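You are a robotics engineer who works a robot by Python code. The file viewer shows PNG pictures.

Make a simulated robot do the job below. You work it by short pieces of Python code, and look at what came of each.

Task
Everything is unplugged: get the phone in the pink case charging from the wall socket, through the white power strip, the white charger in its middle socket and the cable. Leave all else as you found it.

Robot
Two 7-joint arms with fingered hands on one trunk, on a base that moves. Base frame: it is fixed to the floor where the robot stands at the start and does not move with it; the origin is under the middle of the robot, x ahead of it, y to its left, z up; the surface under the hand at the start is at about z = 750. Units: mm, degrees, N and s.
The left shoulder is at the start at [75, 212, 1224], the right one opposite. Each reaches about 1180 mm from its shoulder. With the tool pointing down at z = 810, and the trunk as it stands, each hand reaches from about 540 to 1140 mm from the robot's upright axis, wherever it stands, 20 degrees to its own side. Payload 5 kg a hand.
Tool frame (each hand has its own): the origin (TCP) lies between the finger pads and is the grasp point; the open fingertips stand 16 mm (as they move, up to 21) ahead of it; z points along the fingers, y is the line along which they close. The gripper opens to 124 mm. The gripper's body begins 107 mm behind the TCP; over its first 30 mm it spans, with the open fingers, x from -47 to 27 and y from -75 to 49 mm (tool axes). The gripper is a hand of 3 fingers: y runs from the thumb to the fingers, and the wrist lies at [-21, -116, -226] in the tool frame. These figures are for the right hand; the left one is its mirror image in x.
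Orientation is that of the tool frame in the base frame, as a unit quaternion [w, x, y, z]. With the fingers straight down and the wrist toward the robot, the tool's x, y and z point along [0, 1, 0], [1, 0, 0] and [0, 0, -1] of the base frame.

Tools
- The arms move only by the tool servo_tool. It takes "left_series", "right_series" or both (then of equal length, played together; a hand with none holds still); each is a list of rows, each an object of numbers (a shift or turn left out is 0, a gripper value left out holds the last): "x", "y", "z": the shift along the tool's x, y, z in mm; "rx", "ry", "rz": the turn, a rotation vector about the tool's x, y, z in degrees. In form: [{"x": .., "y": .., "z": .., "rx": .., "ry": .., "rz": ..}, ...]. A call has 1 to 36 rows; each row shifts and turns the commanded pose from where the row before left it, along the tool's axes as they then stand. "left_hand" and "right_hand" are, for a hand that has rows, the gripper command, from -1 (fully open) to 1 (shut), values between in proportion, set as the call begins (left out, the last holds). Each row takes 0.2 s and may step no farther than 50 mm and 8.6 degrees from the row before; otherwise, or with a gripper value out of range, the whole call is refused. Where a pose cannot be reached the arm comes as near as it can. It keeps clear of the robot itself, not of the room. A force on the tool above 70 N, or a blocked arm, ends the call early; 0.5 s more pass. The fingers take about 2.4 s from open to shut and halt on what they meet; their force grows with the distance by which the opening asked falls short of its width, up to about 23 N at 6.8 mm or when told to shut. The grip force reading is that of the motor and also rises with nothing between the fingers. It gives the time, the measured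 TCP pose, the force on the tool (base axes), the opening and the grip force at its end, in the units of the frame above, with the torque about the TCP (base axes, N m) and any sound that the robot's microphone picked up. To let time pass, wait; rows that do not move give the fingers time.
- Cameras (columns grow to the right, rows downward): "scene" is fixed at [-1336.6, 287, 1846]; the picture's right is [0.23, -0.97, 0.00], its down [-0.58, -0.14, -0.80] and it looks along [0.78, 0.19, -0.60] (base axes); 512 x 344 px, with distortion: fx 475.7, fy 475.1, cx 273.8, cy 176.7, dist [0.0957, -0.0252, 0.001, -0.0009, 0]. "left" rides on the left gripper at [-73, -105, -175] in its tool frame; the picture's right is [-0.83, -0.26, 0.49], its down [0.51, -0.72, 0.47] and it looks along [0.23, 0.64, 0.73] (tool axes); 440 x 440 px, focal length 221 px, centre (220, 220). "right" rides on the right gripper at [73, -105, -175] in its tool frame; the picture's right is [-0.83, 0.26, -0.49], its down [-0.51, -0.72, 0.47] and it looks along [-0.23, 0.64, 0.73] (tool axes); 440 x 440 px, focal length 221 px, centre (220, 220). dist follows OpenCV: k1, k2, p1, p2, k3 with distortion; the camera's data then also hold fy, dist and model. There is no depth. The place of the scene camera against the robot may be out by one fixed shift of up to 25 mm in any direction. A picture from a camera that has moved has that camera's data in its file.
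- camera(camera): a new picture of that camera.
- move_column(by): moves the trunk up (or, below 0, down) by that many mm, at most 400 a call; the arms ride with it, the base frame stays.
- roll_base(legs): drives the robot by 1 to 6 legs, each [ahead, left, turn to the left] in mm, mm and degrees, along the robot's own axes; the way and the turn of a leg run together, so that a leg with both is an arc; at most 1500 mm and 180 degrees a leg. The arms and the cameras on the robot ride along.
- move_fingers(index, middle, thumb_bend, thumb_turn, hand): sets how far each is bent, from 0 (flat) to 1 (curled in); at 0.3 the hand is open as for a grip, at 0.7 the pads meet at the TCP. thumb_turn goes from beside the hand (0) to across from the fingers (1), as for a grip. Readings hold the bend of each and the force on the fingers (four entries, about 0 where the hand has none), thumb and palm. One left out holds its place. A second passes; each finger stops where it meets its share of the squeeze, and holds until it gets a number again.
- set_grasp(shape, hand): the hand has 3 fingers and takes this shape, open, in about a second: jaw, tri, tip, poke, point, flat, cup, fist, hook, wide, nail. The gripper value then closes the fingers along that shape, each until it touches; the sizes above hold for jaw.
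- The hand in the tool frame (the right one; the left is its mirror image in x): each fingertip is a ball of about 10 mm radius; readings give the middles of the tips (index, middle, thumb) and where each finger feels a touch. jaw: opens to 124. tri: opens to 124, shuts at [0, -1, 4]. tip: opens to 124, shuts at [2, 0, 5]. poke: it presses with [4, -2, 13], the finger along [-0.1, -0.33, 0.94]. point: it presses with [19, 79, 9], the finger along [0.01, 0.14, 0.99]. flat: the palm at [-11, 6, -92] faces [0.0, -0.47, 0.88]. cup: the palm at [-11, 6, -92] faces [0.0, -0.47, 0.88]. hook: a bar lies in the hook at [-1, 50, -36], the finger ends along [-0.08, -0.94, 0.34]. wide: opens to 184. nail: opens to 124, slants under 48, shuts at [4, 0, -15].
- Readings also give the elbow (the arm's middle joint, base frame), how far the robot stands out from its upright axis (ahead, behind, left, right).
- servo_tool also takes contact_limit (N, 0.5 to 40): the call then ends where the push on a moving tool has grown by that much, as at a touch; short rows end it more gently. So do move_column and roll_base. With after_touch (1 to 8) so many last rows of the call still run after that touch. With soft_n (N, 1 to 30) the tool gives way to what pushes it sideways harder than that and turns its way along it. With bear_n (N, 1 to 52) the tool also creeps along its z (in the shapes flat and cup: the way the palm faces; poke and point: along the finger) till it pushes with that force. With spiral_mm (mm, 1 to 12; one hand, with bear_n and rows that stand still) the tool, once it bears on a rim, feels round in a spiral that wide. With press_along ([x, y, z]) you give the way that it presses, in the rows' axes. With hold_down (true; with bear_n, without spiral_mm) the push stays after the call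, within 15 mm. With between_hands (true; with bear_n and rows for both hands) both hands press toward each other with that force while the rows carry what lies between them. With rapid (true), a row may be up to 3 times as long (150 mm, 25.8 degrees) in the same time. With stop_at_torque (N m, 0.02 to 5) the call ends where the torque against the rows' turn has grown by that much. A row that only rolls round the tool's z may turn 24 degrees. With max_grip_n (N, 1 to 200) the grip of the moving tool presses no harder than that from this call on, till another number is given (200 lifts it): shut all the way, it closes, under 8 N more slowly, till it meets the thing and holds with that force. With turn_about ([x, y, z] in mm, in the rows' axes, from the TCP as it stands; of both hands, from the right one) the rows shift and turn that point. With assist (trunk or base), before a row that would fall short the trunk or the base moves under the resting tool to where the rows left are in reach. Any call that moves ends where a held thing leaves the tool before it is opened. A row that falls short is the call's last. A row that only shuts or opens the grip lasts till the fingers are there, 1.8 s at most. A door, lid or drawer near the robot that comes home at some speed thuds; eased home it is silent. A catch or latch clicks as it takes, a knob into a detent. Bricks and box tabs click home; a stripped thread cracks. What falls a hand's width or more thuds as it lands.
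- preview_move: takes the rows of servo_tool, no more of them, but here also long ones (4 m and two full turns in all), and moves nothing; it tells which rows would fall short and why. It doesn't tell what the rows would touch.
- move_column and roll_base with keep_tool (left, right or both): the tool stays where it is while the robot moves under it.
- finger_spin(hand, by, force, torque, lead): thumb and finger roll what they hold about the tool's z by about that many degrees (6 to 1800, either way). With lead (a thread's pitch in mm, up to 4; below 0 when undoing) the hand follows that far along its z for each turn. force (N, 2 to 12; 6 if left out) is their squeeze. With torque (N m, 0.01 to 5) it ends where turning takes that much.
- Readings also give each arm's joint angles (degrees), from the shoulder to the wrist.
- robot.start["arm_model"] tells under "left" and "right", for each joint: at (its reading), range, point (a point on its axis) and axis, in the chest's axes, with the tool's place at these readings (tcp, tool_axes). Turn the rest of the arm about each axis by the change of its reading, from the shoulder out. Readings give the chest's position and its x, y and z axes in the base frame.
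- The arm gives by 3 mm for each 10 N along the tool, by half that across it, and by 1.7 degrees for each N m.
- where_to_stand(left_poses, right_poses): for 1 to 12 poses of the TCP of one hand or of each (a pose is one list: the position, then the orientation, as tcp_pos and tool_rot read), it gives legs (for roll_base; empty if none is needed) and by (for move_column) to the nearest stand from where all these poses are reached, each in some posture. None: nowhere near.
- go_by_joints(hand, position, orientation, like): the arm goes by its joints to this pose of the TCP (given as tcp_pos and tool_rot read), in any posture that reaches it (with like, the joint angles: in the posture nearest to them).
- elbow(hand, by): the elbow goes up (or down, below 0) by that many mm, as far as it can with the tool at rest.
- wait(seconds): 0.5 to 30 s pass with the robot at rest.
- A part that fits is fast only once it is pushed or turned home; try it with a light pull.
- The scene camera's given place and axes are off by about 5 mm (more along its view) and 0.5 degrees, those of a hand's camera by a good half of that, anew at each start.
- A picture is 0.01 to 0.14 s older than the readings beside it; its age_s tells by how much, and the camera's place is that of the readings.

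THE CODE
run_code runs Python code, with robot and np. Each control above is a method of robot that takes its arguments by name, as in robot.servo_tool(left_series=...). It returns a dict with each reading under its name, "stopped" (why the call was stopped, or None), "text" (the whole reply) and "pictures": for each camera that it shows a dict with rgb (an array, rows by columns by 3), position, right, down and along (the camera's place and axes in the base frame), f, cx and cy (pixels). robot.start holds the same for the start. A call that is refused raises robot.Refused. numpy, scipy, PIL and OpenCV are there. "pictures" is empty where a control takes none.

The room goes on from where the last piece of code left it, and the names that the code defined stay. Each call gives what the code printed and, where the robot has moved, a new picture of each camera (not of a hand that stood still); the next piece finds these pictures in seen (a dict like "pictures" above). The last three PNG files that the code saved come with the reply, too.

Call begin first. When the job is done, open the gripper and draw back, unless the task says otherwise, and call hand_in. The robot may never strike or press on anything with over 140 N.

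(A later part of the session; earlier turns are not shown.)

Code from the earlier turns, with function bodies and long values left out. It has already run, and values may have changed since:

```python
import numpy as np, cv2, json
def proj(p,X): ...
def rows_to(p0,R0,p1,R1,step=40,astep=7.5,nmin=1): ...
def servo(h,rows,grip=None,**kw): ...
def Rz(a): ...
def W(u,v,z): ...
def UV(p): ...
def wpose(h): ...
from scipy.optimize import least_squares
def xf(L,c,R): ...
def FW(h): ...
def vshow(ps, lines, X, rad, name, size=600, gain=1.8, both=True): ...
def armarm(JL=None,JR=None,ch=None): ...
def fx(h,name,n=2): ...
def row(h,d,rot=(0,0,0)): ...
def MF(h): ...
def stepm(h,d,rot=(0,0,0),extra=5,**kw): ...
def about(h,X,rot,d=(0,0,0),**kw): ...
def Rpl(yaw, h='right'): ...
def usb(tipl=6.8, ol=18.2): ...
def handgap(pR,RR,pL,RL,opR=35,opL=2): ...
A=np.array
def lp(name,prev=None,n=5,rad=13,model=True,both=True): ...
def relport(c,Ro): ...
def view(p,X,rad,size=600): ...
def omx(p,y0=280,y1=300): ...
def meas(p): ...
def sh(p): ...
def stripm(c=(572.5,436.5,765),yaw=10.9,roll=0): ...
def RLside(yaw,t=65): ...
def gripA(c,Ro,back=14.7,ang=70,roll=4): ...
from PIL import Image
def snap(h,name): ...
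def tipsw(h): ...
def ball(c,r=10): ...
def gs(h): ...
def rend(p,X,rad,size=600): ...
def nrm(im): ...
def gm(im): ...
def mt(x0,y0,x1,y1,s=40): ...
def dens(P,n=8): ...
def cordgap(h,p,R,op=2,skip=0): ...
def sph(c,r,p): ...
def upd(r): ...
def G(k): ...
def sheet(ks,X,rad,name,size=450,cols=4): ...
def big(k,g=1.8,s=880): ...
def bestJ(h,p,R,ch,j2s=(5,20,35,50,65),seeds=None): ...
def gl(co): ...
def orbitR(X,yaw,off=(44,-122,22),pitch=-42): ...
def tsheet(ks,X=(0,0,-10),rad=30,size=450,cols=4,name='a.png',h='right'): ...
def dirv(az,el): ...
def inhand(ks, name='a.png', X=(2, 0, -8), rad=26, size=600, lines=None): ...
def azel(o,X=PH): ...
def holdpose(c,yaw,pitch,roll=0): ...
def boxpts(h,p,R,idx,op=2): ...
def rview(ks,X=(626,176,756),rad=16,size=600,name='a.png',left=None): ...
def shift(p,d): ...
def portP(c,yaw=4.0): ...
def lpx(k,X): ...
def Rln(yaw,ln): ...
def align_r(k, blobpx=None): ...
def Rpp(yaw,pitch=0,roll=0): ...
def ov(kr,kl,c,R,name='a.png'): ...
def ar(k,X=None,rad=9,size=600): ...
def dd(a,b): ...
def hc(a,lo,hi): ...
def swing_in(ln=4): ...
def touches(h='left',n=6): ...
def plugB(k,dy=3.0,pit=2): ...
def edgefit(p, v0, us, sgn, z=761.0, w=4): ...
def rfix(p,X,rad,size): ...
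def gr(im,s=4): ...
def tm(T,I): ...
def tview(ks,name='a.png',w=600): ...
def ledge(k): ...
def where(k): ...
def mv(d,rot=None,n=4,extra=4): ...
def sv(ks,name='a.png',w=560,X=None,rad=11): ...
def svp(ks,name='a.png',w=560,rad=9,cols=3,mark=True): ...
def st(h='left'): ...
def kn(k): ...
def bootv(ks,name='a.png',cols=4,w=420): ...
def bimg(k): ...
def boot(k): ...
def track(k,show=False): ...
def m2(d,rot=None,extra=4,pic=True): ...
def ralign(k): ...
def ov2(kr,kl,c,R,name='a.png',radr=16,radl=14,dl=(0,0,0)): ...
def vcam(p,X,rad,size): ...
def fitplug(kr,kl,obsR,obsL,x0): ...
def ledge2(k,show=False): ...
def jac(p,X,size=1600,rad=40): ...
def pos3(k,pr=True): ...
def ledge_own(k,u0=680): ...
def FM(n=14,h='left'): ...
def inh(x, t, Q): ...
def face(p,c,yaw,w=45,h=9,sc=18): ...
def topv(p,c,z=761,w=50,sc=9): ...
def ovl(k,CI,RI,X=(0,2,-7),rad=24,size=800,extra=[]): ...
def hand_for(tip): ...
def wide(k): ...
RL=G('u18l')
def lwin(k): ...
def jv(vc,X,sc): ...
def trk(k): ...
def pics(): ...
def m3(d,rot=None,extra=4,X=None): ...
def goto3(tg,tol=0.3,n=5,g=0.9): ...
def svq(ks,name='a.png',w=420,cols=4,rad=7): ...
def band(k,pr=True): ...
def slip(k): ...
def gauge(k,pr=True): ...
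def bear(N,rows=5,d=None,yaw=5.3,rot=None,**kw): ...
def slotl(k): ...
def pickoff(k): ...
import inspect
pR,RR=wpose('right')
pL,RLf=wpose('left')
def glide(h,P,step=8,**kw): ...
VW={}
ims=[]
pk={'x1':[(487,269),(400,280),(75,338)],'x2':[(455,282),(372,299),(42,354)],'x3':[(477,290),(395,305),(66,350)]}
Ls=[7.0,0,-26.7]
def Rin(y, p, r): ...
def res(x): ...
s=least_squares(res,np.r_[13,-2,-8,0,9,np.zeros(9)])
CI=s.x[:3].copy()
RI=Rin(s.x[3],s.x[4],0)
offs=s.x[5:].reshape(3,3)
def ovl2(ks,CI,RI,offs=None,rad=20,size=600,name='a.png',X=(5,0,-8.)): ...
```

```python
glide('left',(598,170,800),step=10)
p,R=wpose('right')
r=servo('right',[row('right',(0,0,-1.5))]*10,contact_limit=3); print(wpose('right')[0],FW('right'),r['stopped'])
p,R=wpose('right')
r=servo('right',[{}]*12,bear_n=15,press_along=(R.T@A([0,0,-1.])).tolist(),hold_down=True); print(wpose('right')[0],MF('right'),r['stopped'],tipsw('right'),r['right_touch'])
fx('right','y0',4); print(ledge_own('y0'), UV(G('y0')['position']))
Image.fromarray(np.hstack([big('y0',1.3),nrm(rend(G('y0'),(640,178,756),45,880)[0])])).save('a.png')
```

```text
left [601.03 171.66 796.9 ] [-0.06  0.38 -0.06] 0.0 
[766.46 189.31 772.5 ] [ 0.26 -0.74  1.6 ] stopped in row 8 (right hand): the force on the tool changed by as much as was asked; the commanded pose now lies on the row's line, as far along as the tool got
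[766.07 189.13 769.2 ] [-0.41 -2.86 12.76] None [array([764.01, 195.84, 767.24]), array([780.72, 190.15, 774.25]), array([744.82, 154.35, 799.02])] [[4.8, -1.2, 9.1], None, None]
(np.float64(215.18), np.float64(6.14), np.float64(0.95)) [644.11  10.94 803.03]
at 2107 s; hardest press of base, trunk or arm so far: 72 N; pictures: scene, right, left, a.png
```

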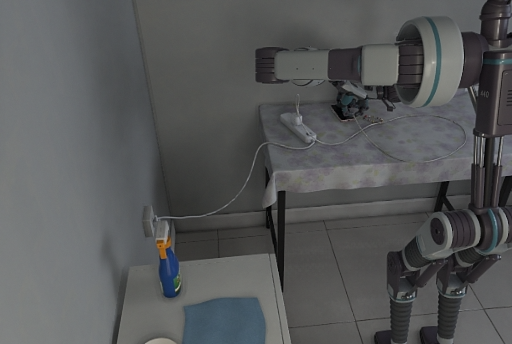

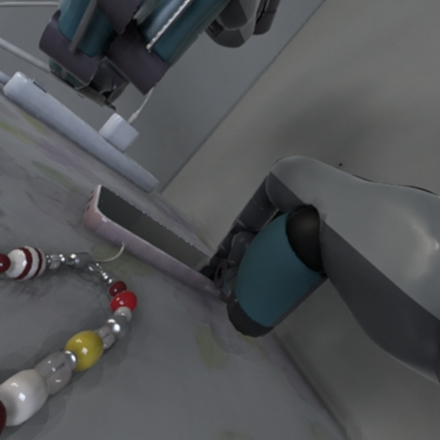

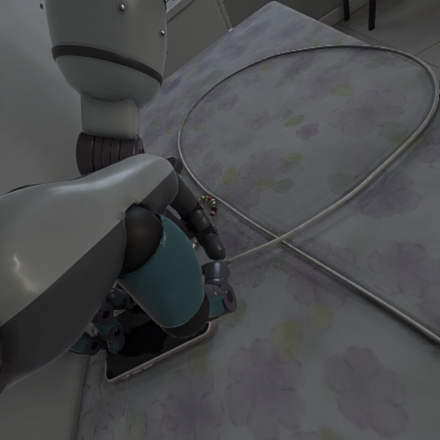

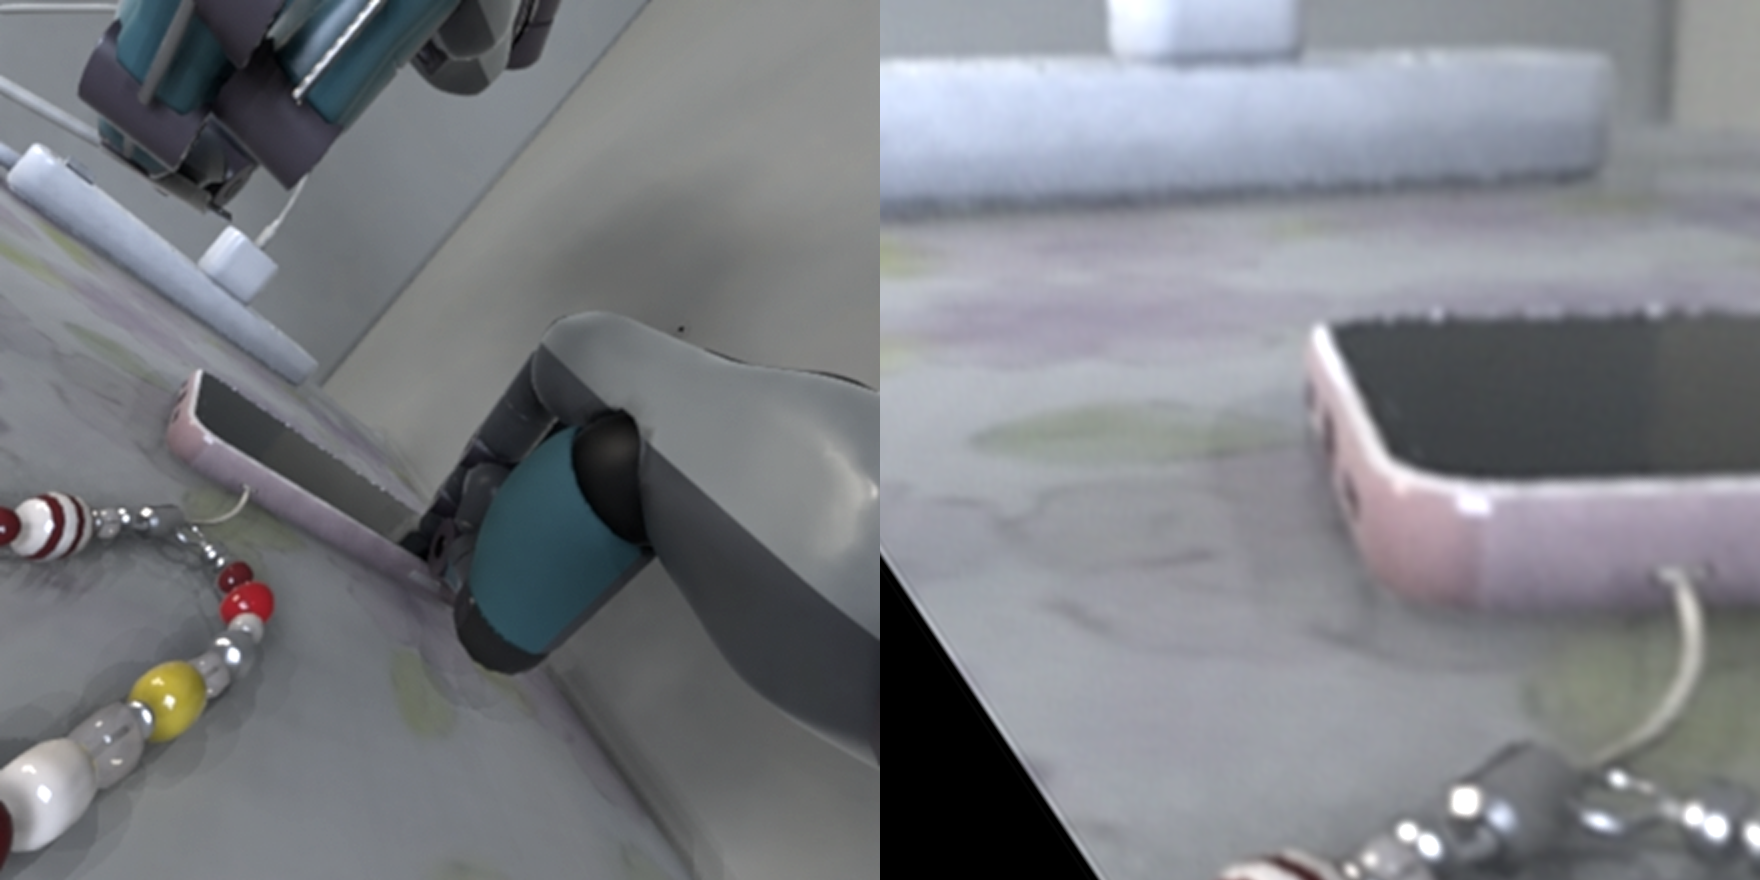

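```python
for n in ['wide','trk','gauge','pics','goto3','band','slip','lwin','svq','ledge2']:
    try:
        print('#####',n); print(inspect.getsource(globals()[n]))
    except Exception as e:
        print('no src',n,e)
fx('left','y0l',3); print(ledge_own('y0l'),ledge_own('y0l',650))
Image.fromarray(np.hstack([big('y0l',2.2),cv2.resize(topv(G('y0l'),(715,190),761,100,4),(880,880))])).save('a.png')
```

```text
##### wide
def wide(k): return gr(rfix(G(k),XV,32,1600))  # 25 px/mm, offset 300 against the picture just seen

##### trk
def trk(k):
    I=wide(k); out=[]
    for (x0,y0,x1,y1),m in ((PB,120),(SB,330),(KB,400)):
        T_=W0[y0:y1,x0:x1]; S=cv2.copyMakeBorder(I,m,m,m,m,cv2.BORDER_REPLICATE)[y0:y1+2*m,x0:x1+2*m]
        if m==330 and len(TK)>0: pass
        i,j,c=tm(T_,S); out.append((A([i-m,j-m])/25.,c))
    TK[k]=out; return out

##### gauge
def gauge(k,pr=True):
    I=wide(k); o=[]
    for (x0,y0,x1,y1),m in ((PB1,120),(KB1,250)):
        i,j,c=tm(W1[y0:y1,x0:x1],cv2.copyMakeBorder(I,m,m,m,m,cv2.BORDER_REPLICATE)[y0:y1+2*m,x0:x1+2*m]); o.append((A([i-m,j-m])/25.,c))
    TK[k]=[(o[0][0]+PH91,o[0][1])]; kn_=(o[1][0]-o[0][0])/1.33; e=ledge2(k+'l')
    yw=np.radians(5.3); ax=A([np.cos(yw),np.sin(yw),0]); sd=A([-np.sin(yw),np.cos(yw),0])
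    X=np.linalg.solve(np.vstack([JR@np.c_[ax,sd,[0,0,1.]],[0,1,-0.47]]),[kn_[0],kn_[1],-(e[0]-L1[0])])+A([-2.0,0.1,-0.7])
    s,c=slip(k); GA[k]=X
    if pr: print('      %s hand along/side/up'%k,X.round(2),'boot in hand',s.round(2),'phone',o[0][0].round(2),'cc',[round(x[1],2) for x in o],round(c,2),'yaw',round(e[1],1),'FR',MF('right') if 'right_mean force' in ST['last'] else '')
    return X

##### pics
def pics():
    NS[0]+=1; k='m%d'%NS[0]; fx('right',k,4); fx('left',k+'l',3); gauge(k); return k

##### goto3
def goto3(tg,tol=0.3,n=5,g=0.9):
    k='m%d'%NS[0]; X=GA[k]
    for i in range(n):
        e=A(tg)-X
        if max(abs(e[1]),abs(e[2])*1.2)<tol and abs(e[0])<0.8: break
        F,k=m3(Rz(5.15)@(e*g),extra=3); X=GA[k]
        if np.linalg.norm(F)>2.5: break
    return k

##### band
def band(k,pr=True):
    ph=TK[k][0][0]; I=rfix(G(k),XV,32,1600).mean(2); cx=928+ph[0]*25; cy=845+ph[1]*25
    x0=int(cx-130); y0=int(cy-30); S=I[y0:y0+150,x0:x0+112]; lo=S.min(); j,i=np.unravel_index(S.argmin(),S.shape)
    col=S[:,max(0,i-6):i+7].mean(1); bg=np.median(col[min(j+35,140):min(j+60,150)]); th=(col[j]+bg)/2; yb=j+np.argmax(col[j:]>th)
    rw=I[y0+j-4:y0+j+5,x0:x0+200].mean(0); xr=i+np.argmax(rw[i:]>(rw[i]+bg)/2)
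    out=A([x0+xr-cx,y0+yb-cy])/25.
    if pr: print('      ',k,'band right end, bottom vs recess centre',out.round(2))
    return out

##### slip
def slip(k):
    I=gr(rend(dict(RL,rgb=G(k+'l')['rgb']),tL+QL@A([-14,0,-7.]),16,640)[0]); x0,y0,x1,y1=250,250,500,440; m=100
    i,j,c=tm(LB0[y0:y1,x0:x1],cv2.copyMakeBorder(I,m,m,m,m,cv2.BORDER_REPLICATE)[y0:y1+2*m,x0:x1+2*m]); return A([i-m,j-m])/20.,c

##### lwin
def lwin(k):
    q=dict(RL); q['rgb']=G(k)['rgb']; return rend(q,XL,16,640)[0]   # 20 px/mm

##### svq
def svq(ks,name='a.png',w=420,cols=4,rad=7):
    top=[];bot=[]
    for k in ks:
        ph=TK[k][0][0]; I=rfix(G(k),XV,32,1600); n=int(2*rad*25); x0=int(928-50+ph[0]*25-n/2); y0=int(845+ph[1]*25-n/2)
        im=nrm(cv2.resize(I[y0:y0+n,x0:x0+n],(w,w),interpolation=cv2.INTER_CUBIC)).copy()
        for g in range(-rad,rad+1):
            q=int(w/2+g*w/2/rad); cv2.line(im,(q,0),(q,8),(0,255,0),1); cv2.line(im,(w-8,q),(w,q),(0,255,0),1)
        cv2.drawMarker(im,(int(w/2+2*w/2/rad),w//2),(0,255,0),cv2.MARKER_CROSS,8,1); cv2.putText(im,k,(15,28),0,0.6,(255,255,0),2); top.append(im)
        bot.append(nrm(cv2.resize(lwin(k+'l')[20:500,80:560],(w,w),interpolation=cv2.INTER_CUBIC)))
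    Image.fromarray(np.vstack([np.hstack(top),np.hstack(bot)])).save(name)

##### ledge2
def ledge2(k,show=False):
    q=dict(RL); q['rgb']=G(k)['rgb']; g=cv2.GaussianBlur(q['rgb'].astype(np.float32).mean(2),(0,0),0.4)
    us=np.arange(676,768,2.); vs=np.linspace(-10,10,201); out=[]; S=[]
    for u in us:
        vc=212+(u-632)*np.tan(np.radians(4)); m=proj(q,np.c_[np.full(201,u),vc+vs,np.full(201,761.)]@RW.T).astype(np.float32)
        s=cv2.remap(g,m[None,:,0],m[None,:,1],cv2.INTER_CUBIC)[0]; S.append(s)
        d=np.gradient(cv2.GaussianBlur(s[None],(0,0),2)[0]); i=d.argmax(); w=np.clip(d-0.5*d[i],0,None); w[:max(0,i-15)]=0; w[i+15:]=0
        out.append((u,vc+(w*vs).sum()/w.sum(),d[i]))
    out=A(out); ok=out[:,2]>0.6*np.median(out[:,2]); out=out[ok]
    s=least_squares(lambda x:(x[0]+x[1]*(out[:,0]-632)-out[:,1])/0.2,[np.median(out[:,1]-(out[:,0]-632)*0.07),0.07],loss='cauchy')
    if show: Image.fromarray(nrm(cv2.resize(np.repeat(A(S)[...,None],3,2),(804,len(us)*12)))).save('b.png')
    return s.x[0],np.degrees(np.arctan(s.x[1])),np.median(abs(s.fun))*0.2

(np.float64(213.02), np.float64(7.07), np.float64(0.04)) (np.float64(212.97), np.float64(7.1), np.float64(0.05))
at 2107 s; hardest press of base, trunk or arm so far: 72 N; pictures: a.png
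```

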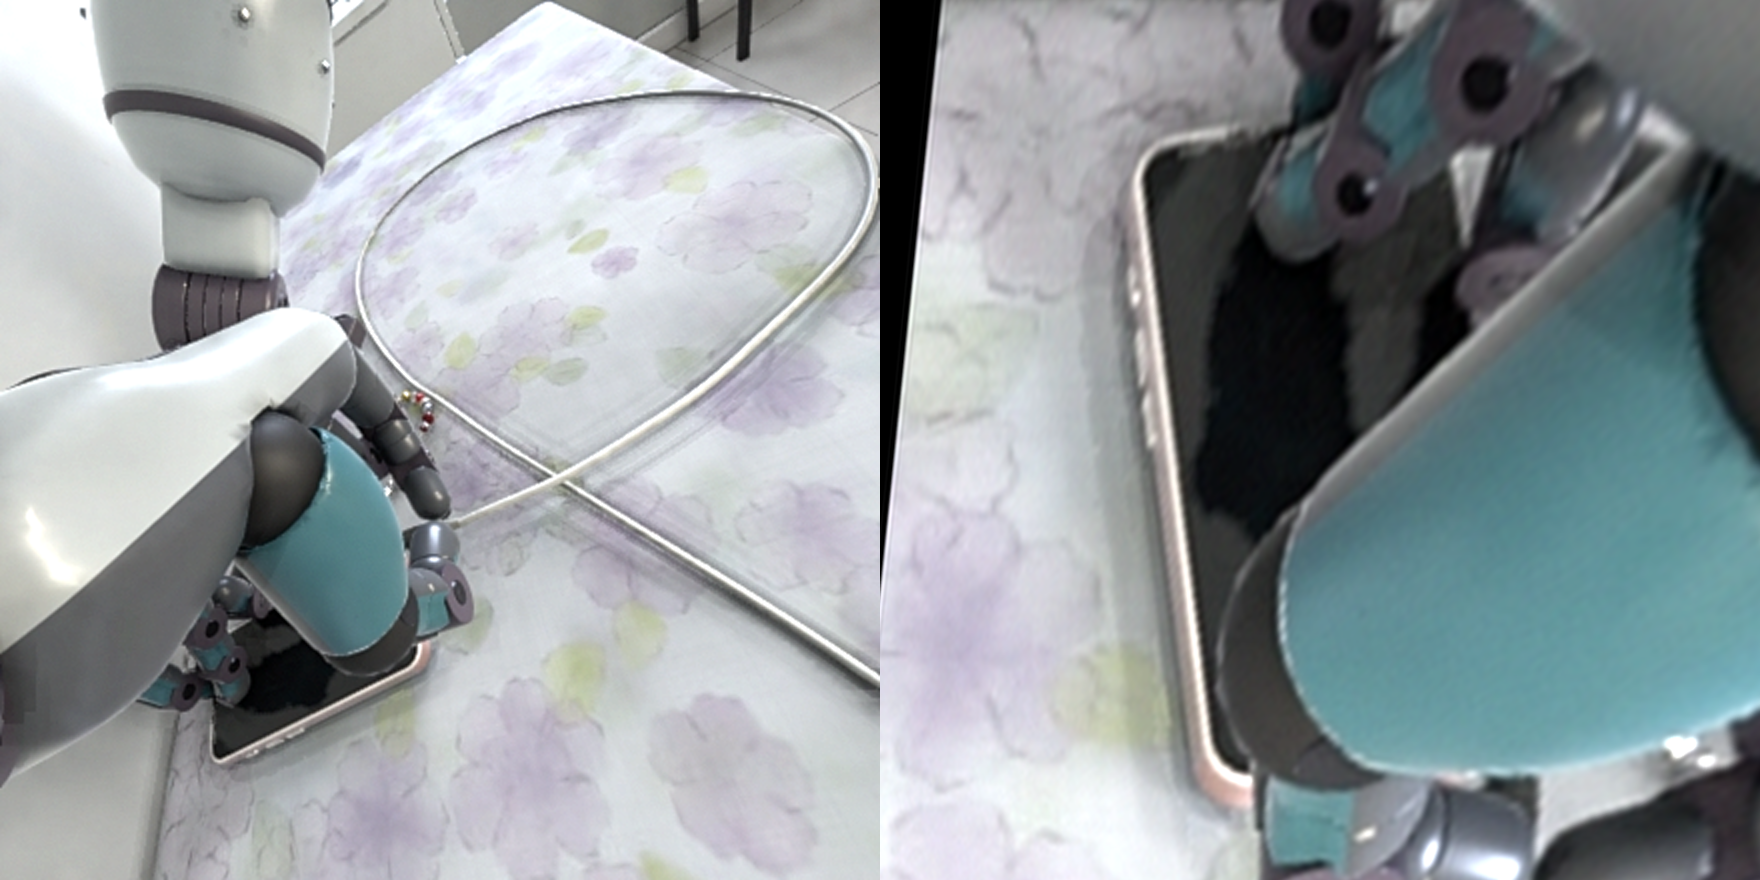

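```python
tipT=CI+RI@A([0,0,7.]); print(tipT)
PHY=7.1; AX=Rz(PHY)@A([1.,0,0]); SD=Rz(PHY)@A([0,1.,0]); PORT=A([639.5,178.8,755.7])
Rt=Rln(10,2); tg=PORT-13*AX-Rt@tipT; tg[2]=760; print(tg)
p0,R0=wpose('left'); rows=rows_to(p0,R0,tg,Rt,6,1.5); r=servo('left',rows+[{}]*3); print(wpose('left')[0],MF('left'))
fx('right','y1',3); fx('left','y1l',2); VW['y1']=wpose('left')
r=servo('left',[row('left',(0,0,-1))]*16,contact_limit=3); print(wpose('left')[0],FW('left'),r['stopped'])
stepm('left',(0,0,0)); fx('right','y2',3); fx('left','y2l',2); VW['y2']=wpose('left')
touches('left',4)
sheet(['y1','y2'],(625,177,757),26,'a.png',size=850,cols=2)
```

```text
[ 18.92  -1.   -10.58]
[607.79 172.86 760.  ]
[608.67 174.69 759.7 ] [-0.06  0.04  0.04]
[608.37 171.6  748.4 ] [ 0.69 -0.15  0.6 ] stopped in row 16 (left hand): the force on the tool changed by as much as was asked; the commanded pose now lies on the row's line, as far along as the tool got
[608.34 171.51 748.4 ] F [ 0.35 -0.17  0.76] M [-0.03, 0.07, 0.0] 0.0  
touch [[-3.9, 2.2, -6.9], [-3.0, -7.0, -7.1]] roll 1.1 w 0.0
at 2116 s; hardest press of base, trunk or arm so far: 72 N; pictures: scene, left, a.png
```

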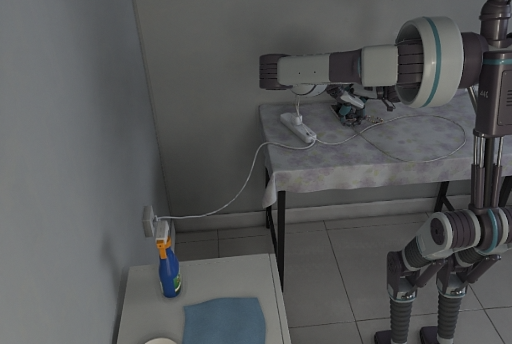

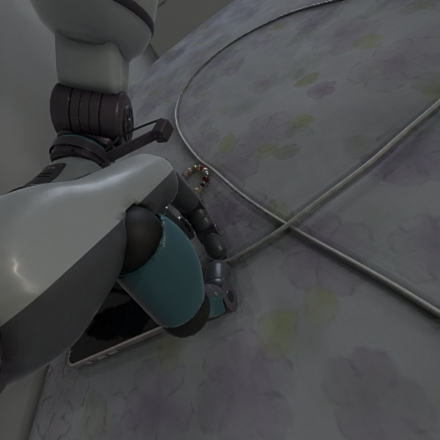

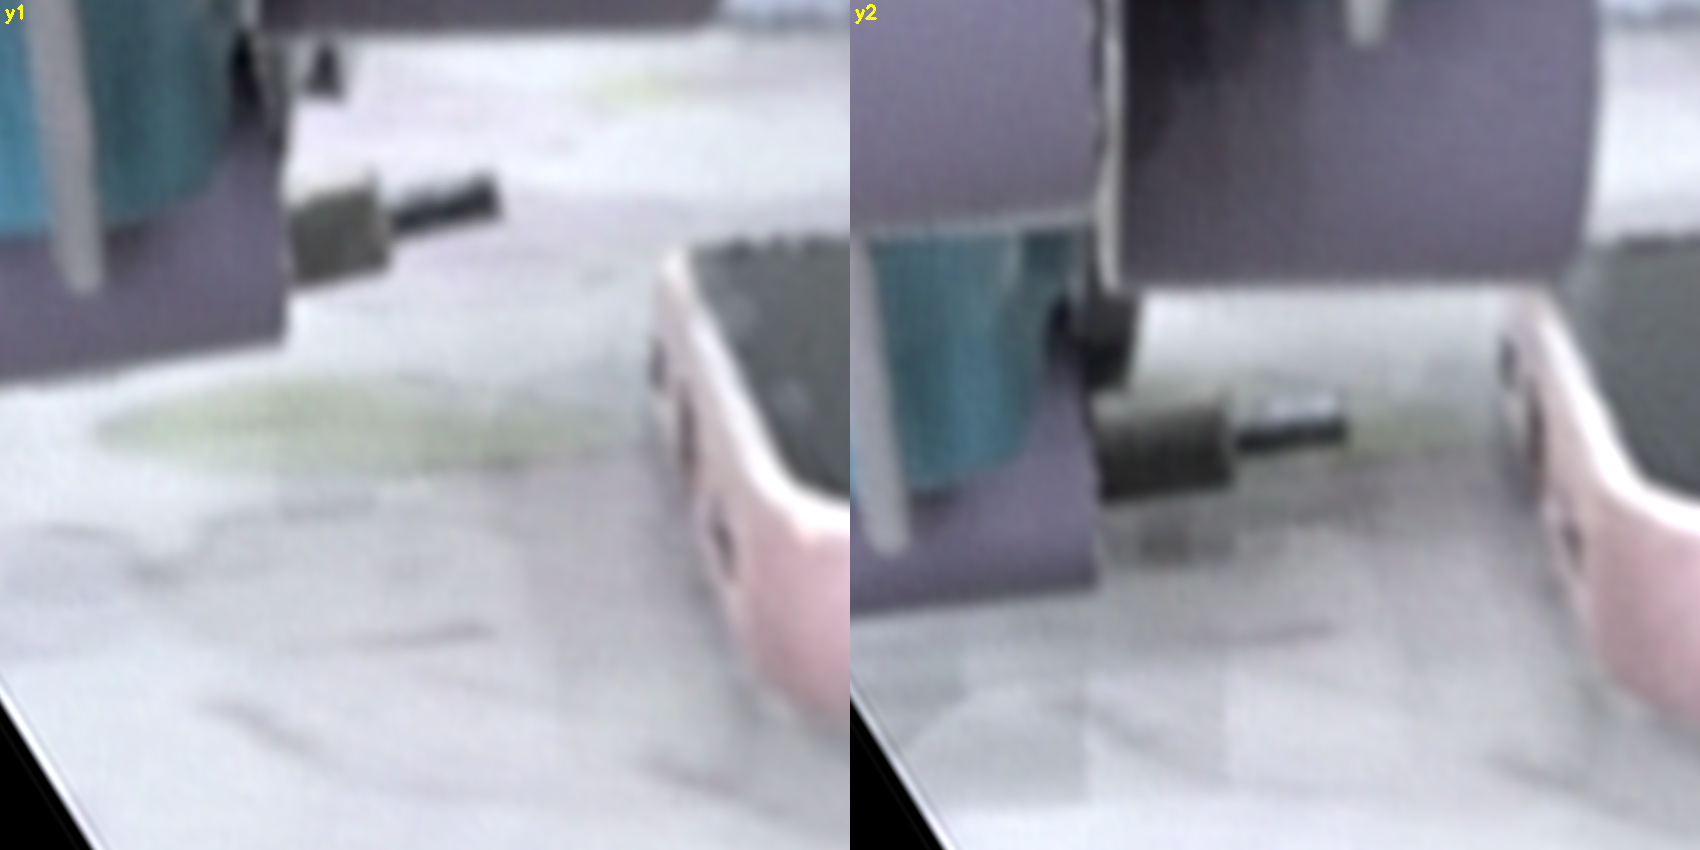

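```python
ks=['y2']
for i in range(3):
    F=stepm('left',(0,0,-0.7)); k='y%d'%(3+i); fx('right',k,3); VW[k]=wpose('left'); ks.append(k)
    if F[2]>2.5: break
sheet(ks,(625,177,755),16,'a.png',size=800,cols=2)
```

```text
[607.89 171.46 748.2 ] F [ 0.85 -0.25  2.2 ] M [0.03, 0.02, -0.01] 0.0  
[607.89 171.46 748.2 ] F [ 0.38 -0.48  2.38] M [0.02, 0.06, -0.01] 0.0  
[608.35 171.82 746.2 ] F [0.02 0.36 4.1 ] M [0.04, 0.03, -0.02] 0.2
at 2120 s; hardest press of base, trunk or arm so far: 72 N; pictures: scene, a.png
```

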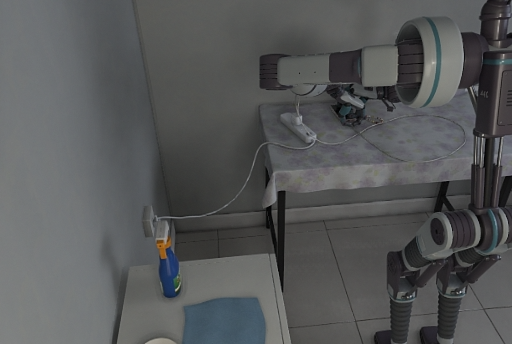

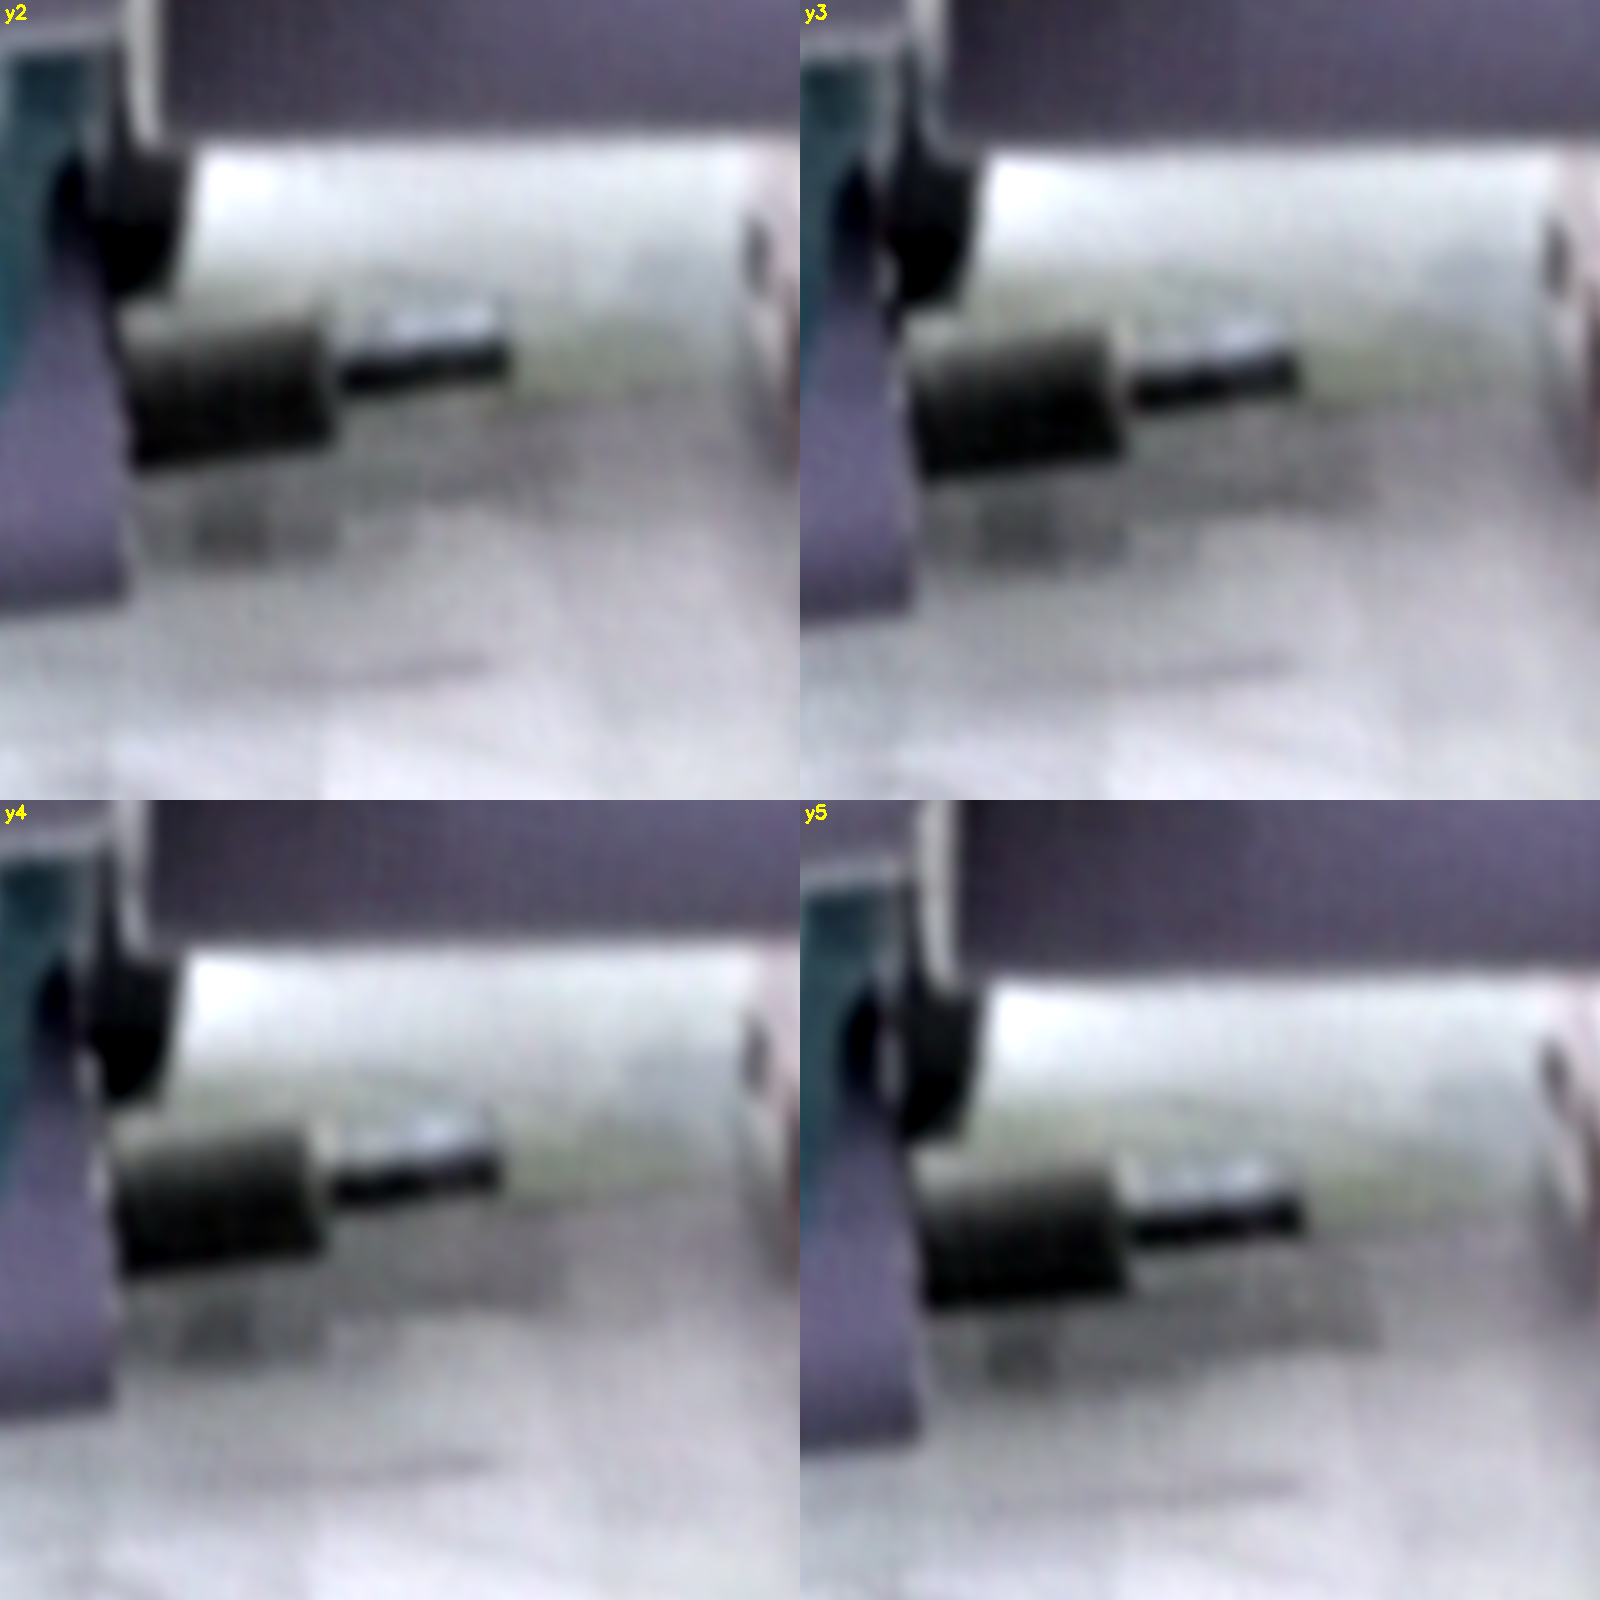

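```python
REF=G('y5'); XV=A([630,178,755.5])
def wv(k): return rfix(G(k),XV,24,1200)   # 25 px/mm
def slope(k,x0,x1,y0,y1,pr=False):
    # lower edge (dark above, bright below) between x0..x1, searched in y0..y1
    I=np.log(wv(k).mean(2).clip(0)+20); I=cv2.GaussianBlur(I,(0,0),3); D=np.gradient(I,axis=0); o=[]
    for x in range(x0,x1,5):
        d=D[y0:y1,x]; i=d.argmax(); w=np.clip(d-0.5*d[i],0,None); w[:max(0,i-20)]=0; w[i+20:]=0; o.append((x,y0+(w*np.arange(len(d))).sum()/w.sum()))
    o=A(o); c=np.polyfit(o[:,0],o[:,1],1); return round(-np.degrees(np.arctan(c[0])),1),round(np.polyval(c,(x0+x1)/2),1)
def views(ks,name='a.png',box=(100,330,1100,830),cols=2,sc=0.9):
    ims=[]
    for k in ks:
        im=nrm(wv(k)[box[1]:box[3],box[0]:box[2]]).copy()
        for x in range(box[0],box[2],25): cv2.line(im,(x-box[0],0),(x-box[0],14 if x%100==0 else 6),(0,255,0),1)
        for x in range(-(-box[0]//100)*100,box[2],100): cv2.putText(im,str(x),(x-box[0]+2,28),0,0.45,(0,255,0),1)
        for y in range(-(-box[1]//25)*25,box[3],25):
            cv2.line(im,(0,y-box[1]),(14 if y%100==0 else 6,y-box[1]),(0,255,0),1)
            if y%100==0: cv2.putText(im,str(y),(16,y-box[1]+5),0,0.45,(0,255,0),1)
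        cv2.putText(im,k,(60,55),0,0.8,(255,255,0),2); ims.append(cv2.resize(im,None,fx=sc,fy=sc,interpolation=cv2.INTER_AREA))
    while len(ims)%cols: ims.append(ims[0]*0)
    Image.fromarray(np.vstack([np.hstack(ims[i:i+cols]) for i in range(0,len(ims),cols)])).save(name)
r=servo('left',[{}]*6,1,max_grip_n=5); print(wpose('left')[0],MF('left'),r['left_width']); fx('right','y6',3)
stepm('left',(0,0,-0.7)); fx('right','y7',3)
r=servo('left',[{}]*6,1,max_grip_n=10); print(wpose('left')[0],MF('left'),r['left_width']); fx('right','y8',3)
stepm('left',(0,0,4)); fx('right','y9',3); fx('left','y9l',3); VW['y9']=wpose('left'); touches('left',5)
views(['y5','y6','y7','y8','y9'])
```

```text
[608.41 171.7  745.9 ] [0.1  0.05 3.73] 1.1
[608.29 171.95 745.9 ] F [-0.23 -0.63  4.75] M [-0.01, 0.05, -0.03] 1.1  
[609.65 173.04 746.1 ] [ 0.42 -0.26  4.04] 1.3
[608.89 173.01 746.7 ] F [ 0.11 -0.03 -0.17] M [0.01, 0.01, 0.07] 1.3  
touch [[-3.9, 2.0, -8.4], [-4.1, -7.0, -8.2]] roll -0.9 w 1.3
at 2127 s; hardest press of base, trunk or arm so far: 72 N; pictures: scene, a.png
```

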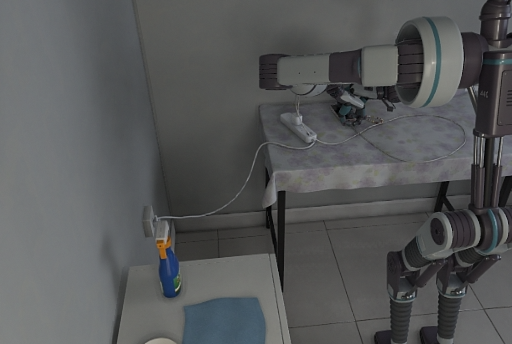

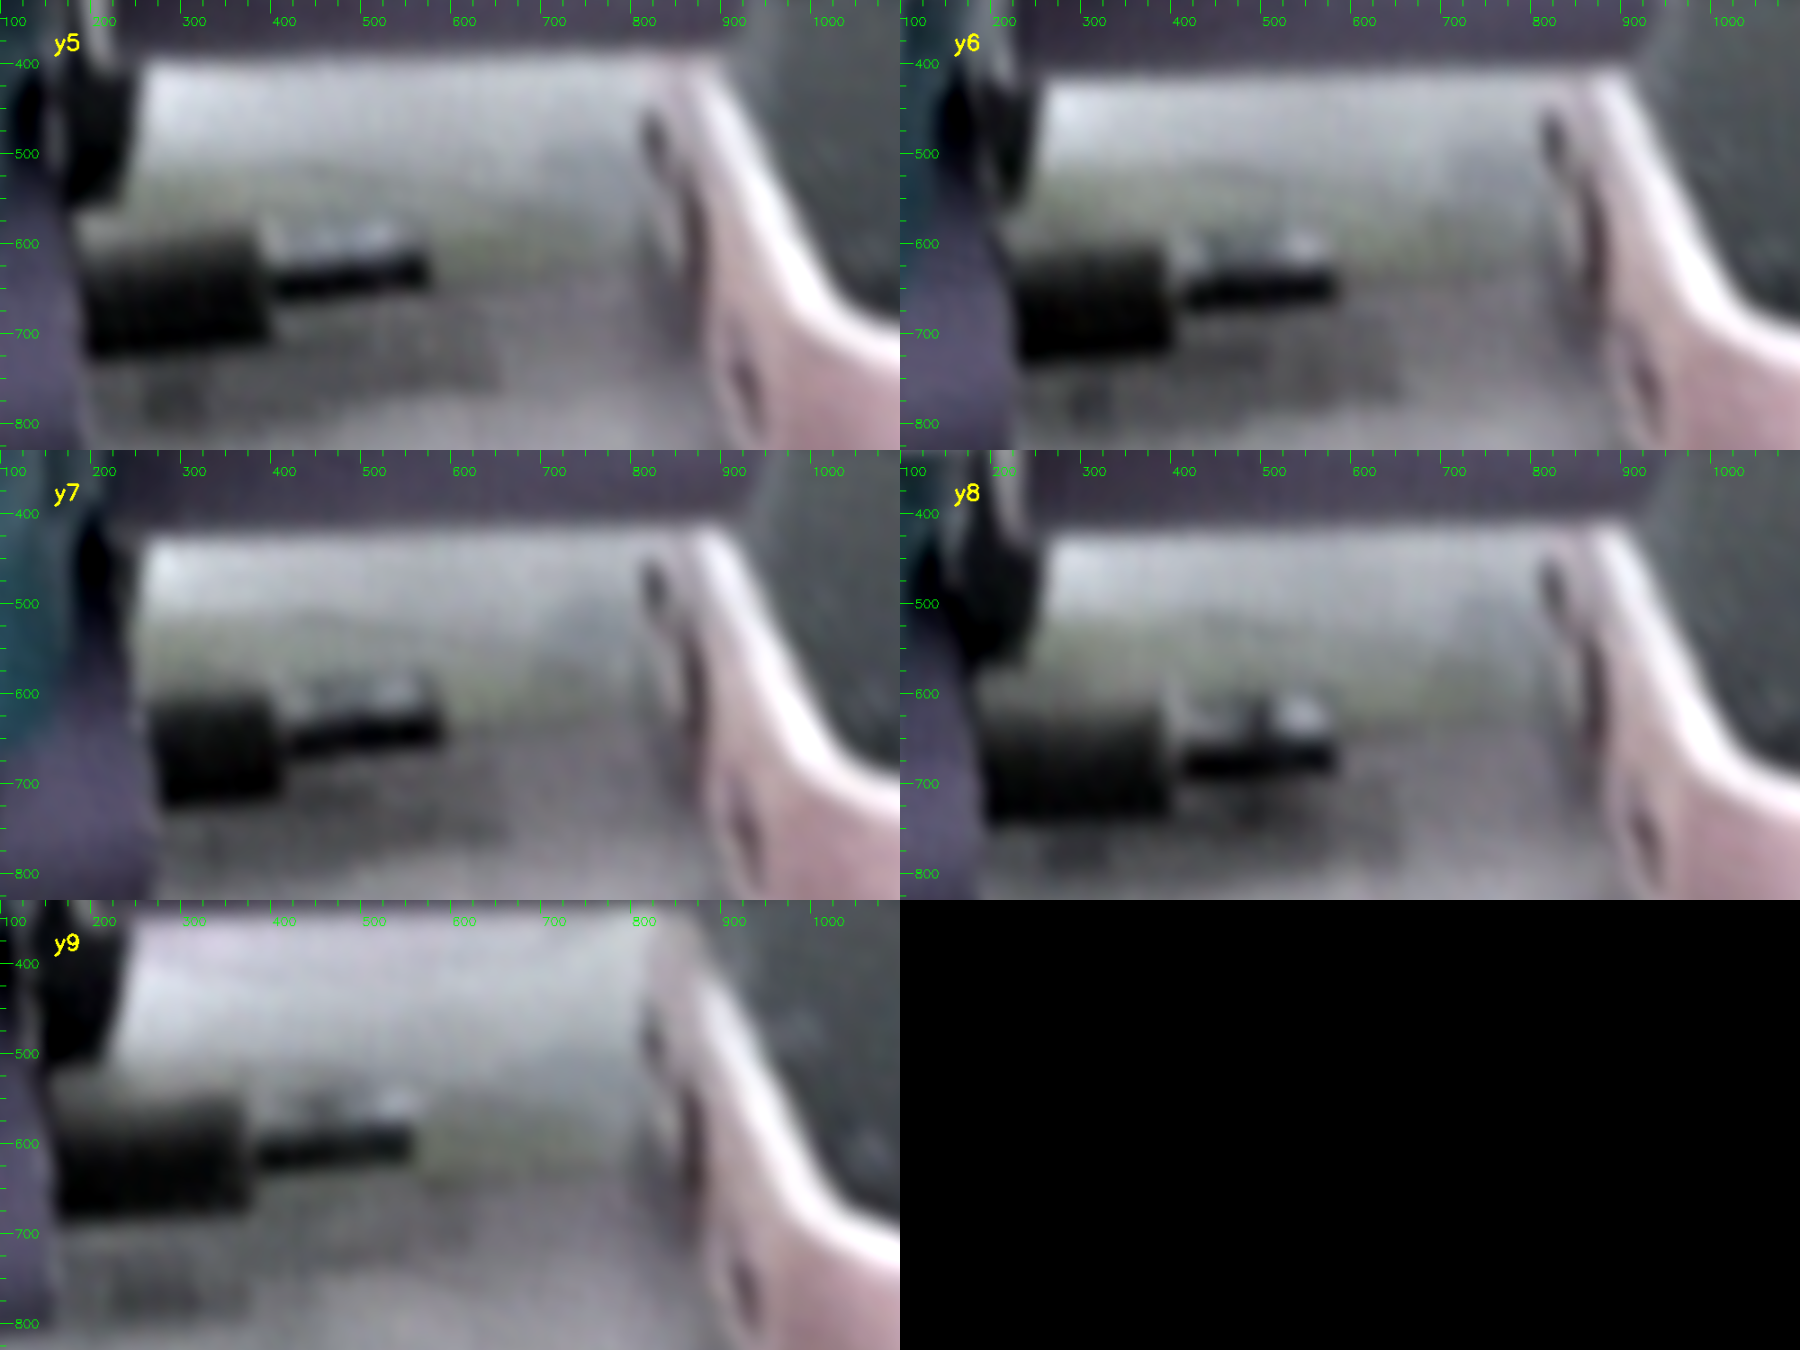

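```python
print([ (k,slope(k,a,b,c,d),slope(k,e,f,g,h)) for k,a,b,c,d,e,f,g,h in [('y5',215,380,690,760,420,555,635,690),('y8',215,380,715,780,430,565,670,715),('y9',185,355,650,720,400,535,600,660)]])
print(ledge_own('y9l',690), wpose('left')[0])
CI=A([12.2,-0.9,-8.0]); RI=Rin(-6,5.9,0); tipT=CI+RI@A([0,0,7.])
p,R=wpose('left'); tip=p+R@tipT; print('tip',tip)
about('left',tip,3.5*SD+A([0,0,2.]),5*AX+A([0,0,0.]),extra=4)
fx('right','y10',4); fx('left','y10l',3); VW['y10']=wpose('left'); print(ledge_own('y10l',690)); p,R=wpose('left'); print('tip',p+R@tipT)
views(['y9','y10'])
```

```text
[('y5', (np.float64(5.8), np.float64(721.2)), (np.float64(5.8), np.float64(659.0))), ('y8', (np.float64(1.8), np.float64(742.6)), (np.float64(4.3), np.float64(693.4))), ('y9', (np.float64(2.9), np.float64(682.0)), (np.float64(4.1), np.float64(627.9)))]
(np.float64(212.83), np.float64(7.21), np.float64(0.06)) [608.89 173.01 746.6 ]
tip [627.96 176.54 754.71]
[613.23 172.04 748.4 ] F [-0.17  0.15 -0.1 ] M [-0.02, 0.02, 0.03] 1.3  
(np.float64(212.38), np.float64(7.24), np.float64(0.05))
tip [632.6  176.37 755.3 ]
at 2128 s; hardest press of base, trunk or arm so far: 72 N; pictures: scene, left, a.png
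```

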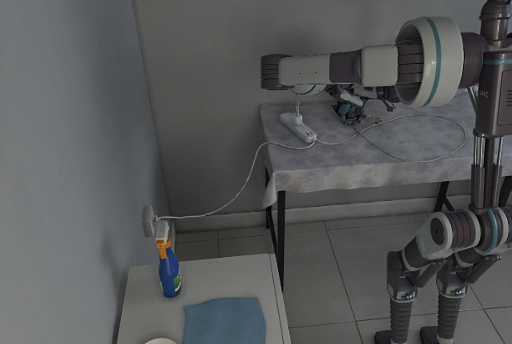

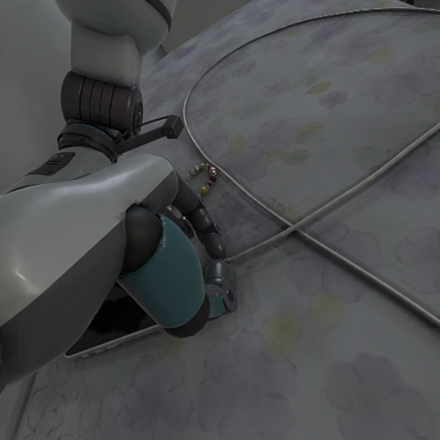

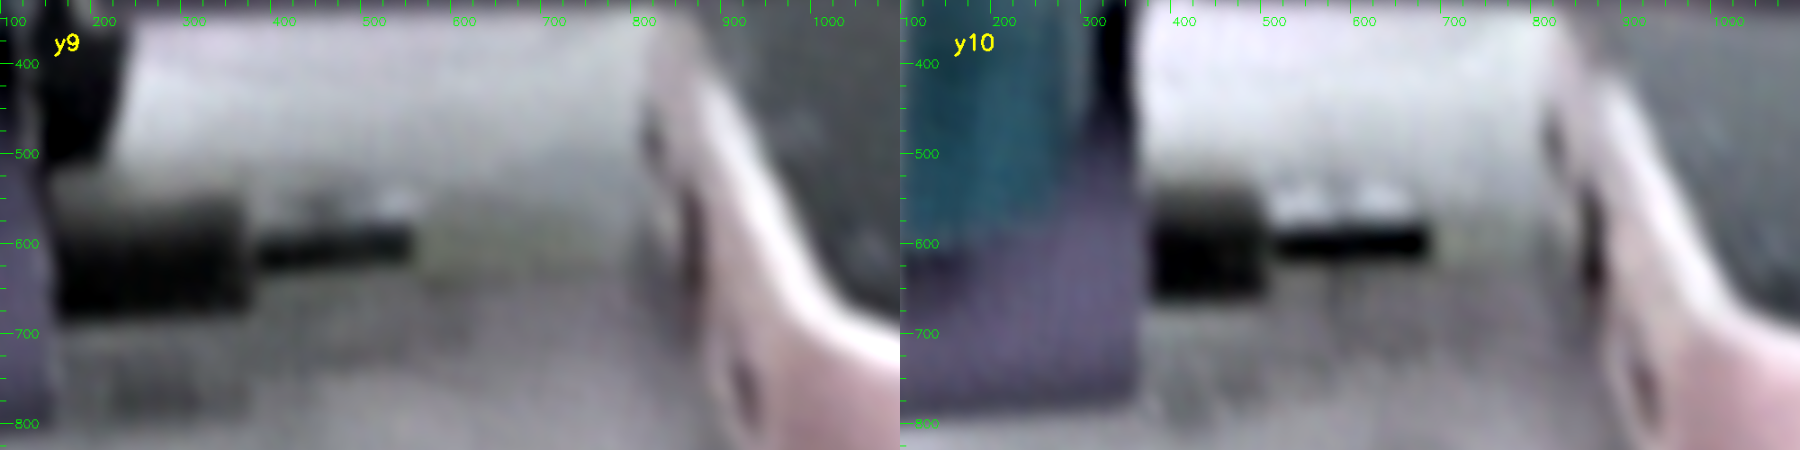

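```python
def wg(k): return gr(wv(k))
WY=wg('y10'); BX={'ph':((900,600,1180,900),100),'pl':((410,560,560,700),420),'kn':((200,700,420,860),420)}
TY={}
def trk2(k):
    I=wg(k); o={}
    for n,((x0,y0,x1,y1),m) in BX.items():
        mx,my=m,min(m,130); S=cv2.copyMakeBorder(I,my,my,mx,mx,cv2.BORDER_REPLICATE)[y0:y1+2*my,x0:x1+2*mx]
        i,j,c=tm(WY[y0:y1,x0:x1],S); o[n]=(A([i-mx,j-my])/25.,c)
    TY[k]=o; return o
RLy=G('y10l')
def ledgeY(k):
    global RL
    old=RL; RL=RLy
    try: return ledge2(k)
    finally: RL=old
LY0=ledgeY('y10l'); print(LY0)
def gauge2(k):
    o=trk2(k); pl=o['pl'][0]-o['ph'][0]; kn=(o['kn'][0]-o['ph'][0])/1.29; e=ledgeY(k+'l')
    print('     %s plug gap to face %.2f, down %.2f | knuckle %s | phone %s | edge %.2f yaw %.1f | cc %s'%(k,7.3-pl[0],pl[1],kn.round(2),o['ph'][0].round(2),-(e[0]-LY0[0]),e[1]-LY0[1],[round(x[1],2) for x in o.values()]))
    return pl,kn,e
NY=[10]
def pics2():
    NY[0]+=1; k='y%d'%NY[0]; fx('right',k,3); fx('left',k+'l',2); VW[k]=wpose('left'); gauge2(k); return k
stepm('left',3.5*AX+0.9*SD+A([0,0,-1.2]),extra=4); k=pics2()
views(['y10',k])
```

```text
(np.float64(212.4087862476855), np.float64(7.225775366809928), np.float64(0.048590422198444116))
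[616.88 175.26 747.  ] F [ 0.2   0.18 -0.09] M [-0.06, -0.03, 0.03] 1.3  
     y11 plug gap to face 3.58, down 1.24 | knuckle [3.44 0.99] | phone [0. 0.] | edge 2.34 yaw 0.0 | cc [0.94, 0.94, 0.91]
at 2129 s; hardest press of base, trunk or arm so far: 72 N; pictures: scene, left, a.png
```

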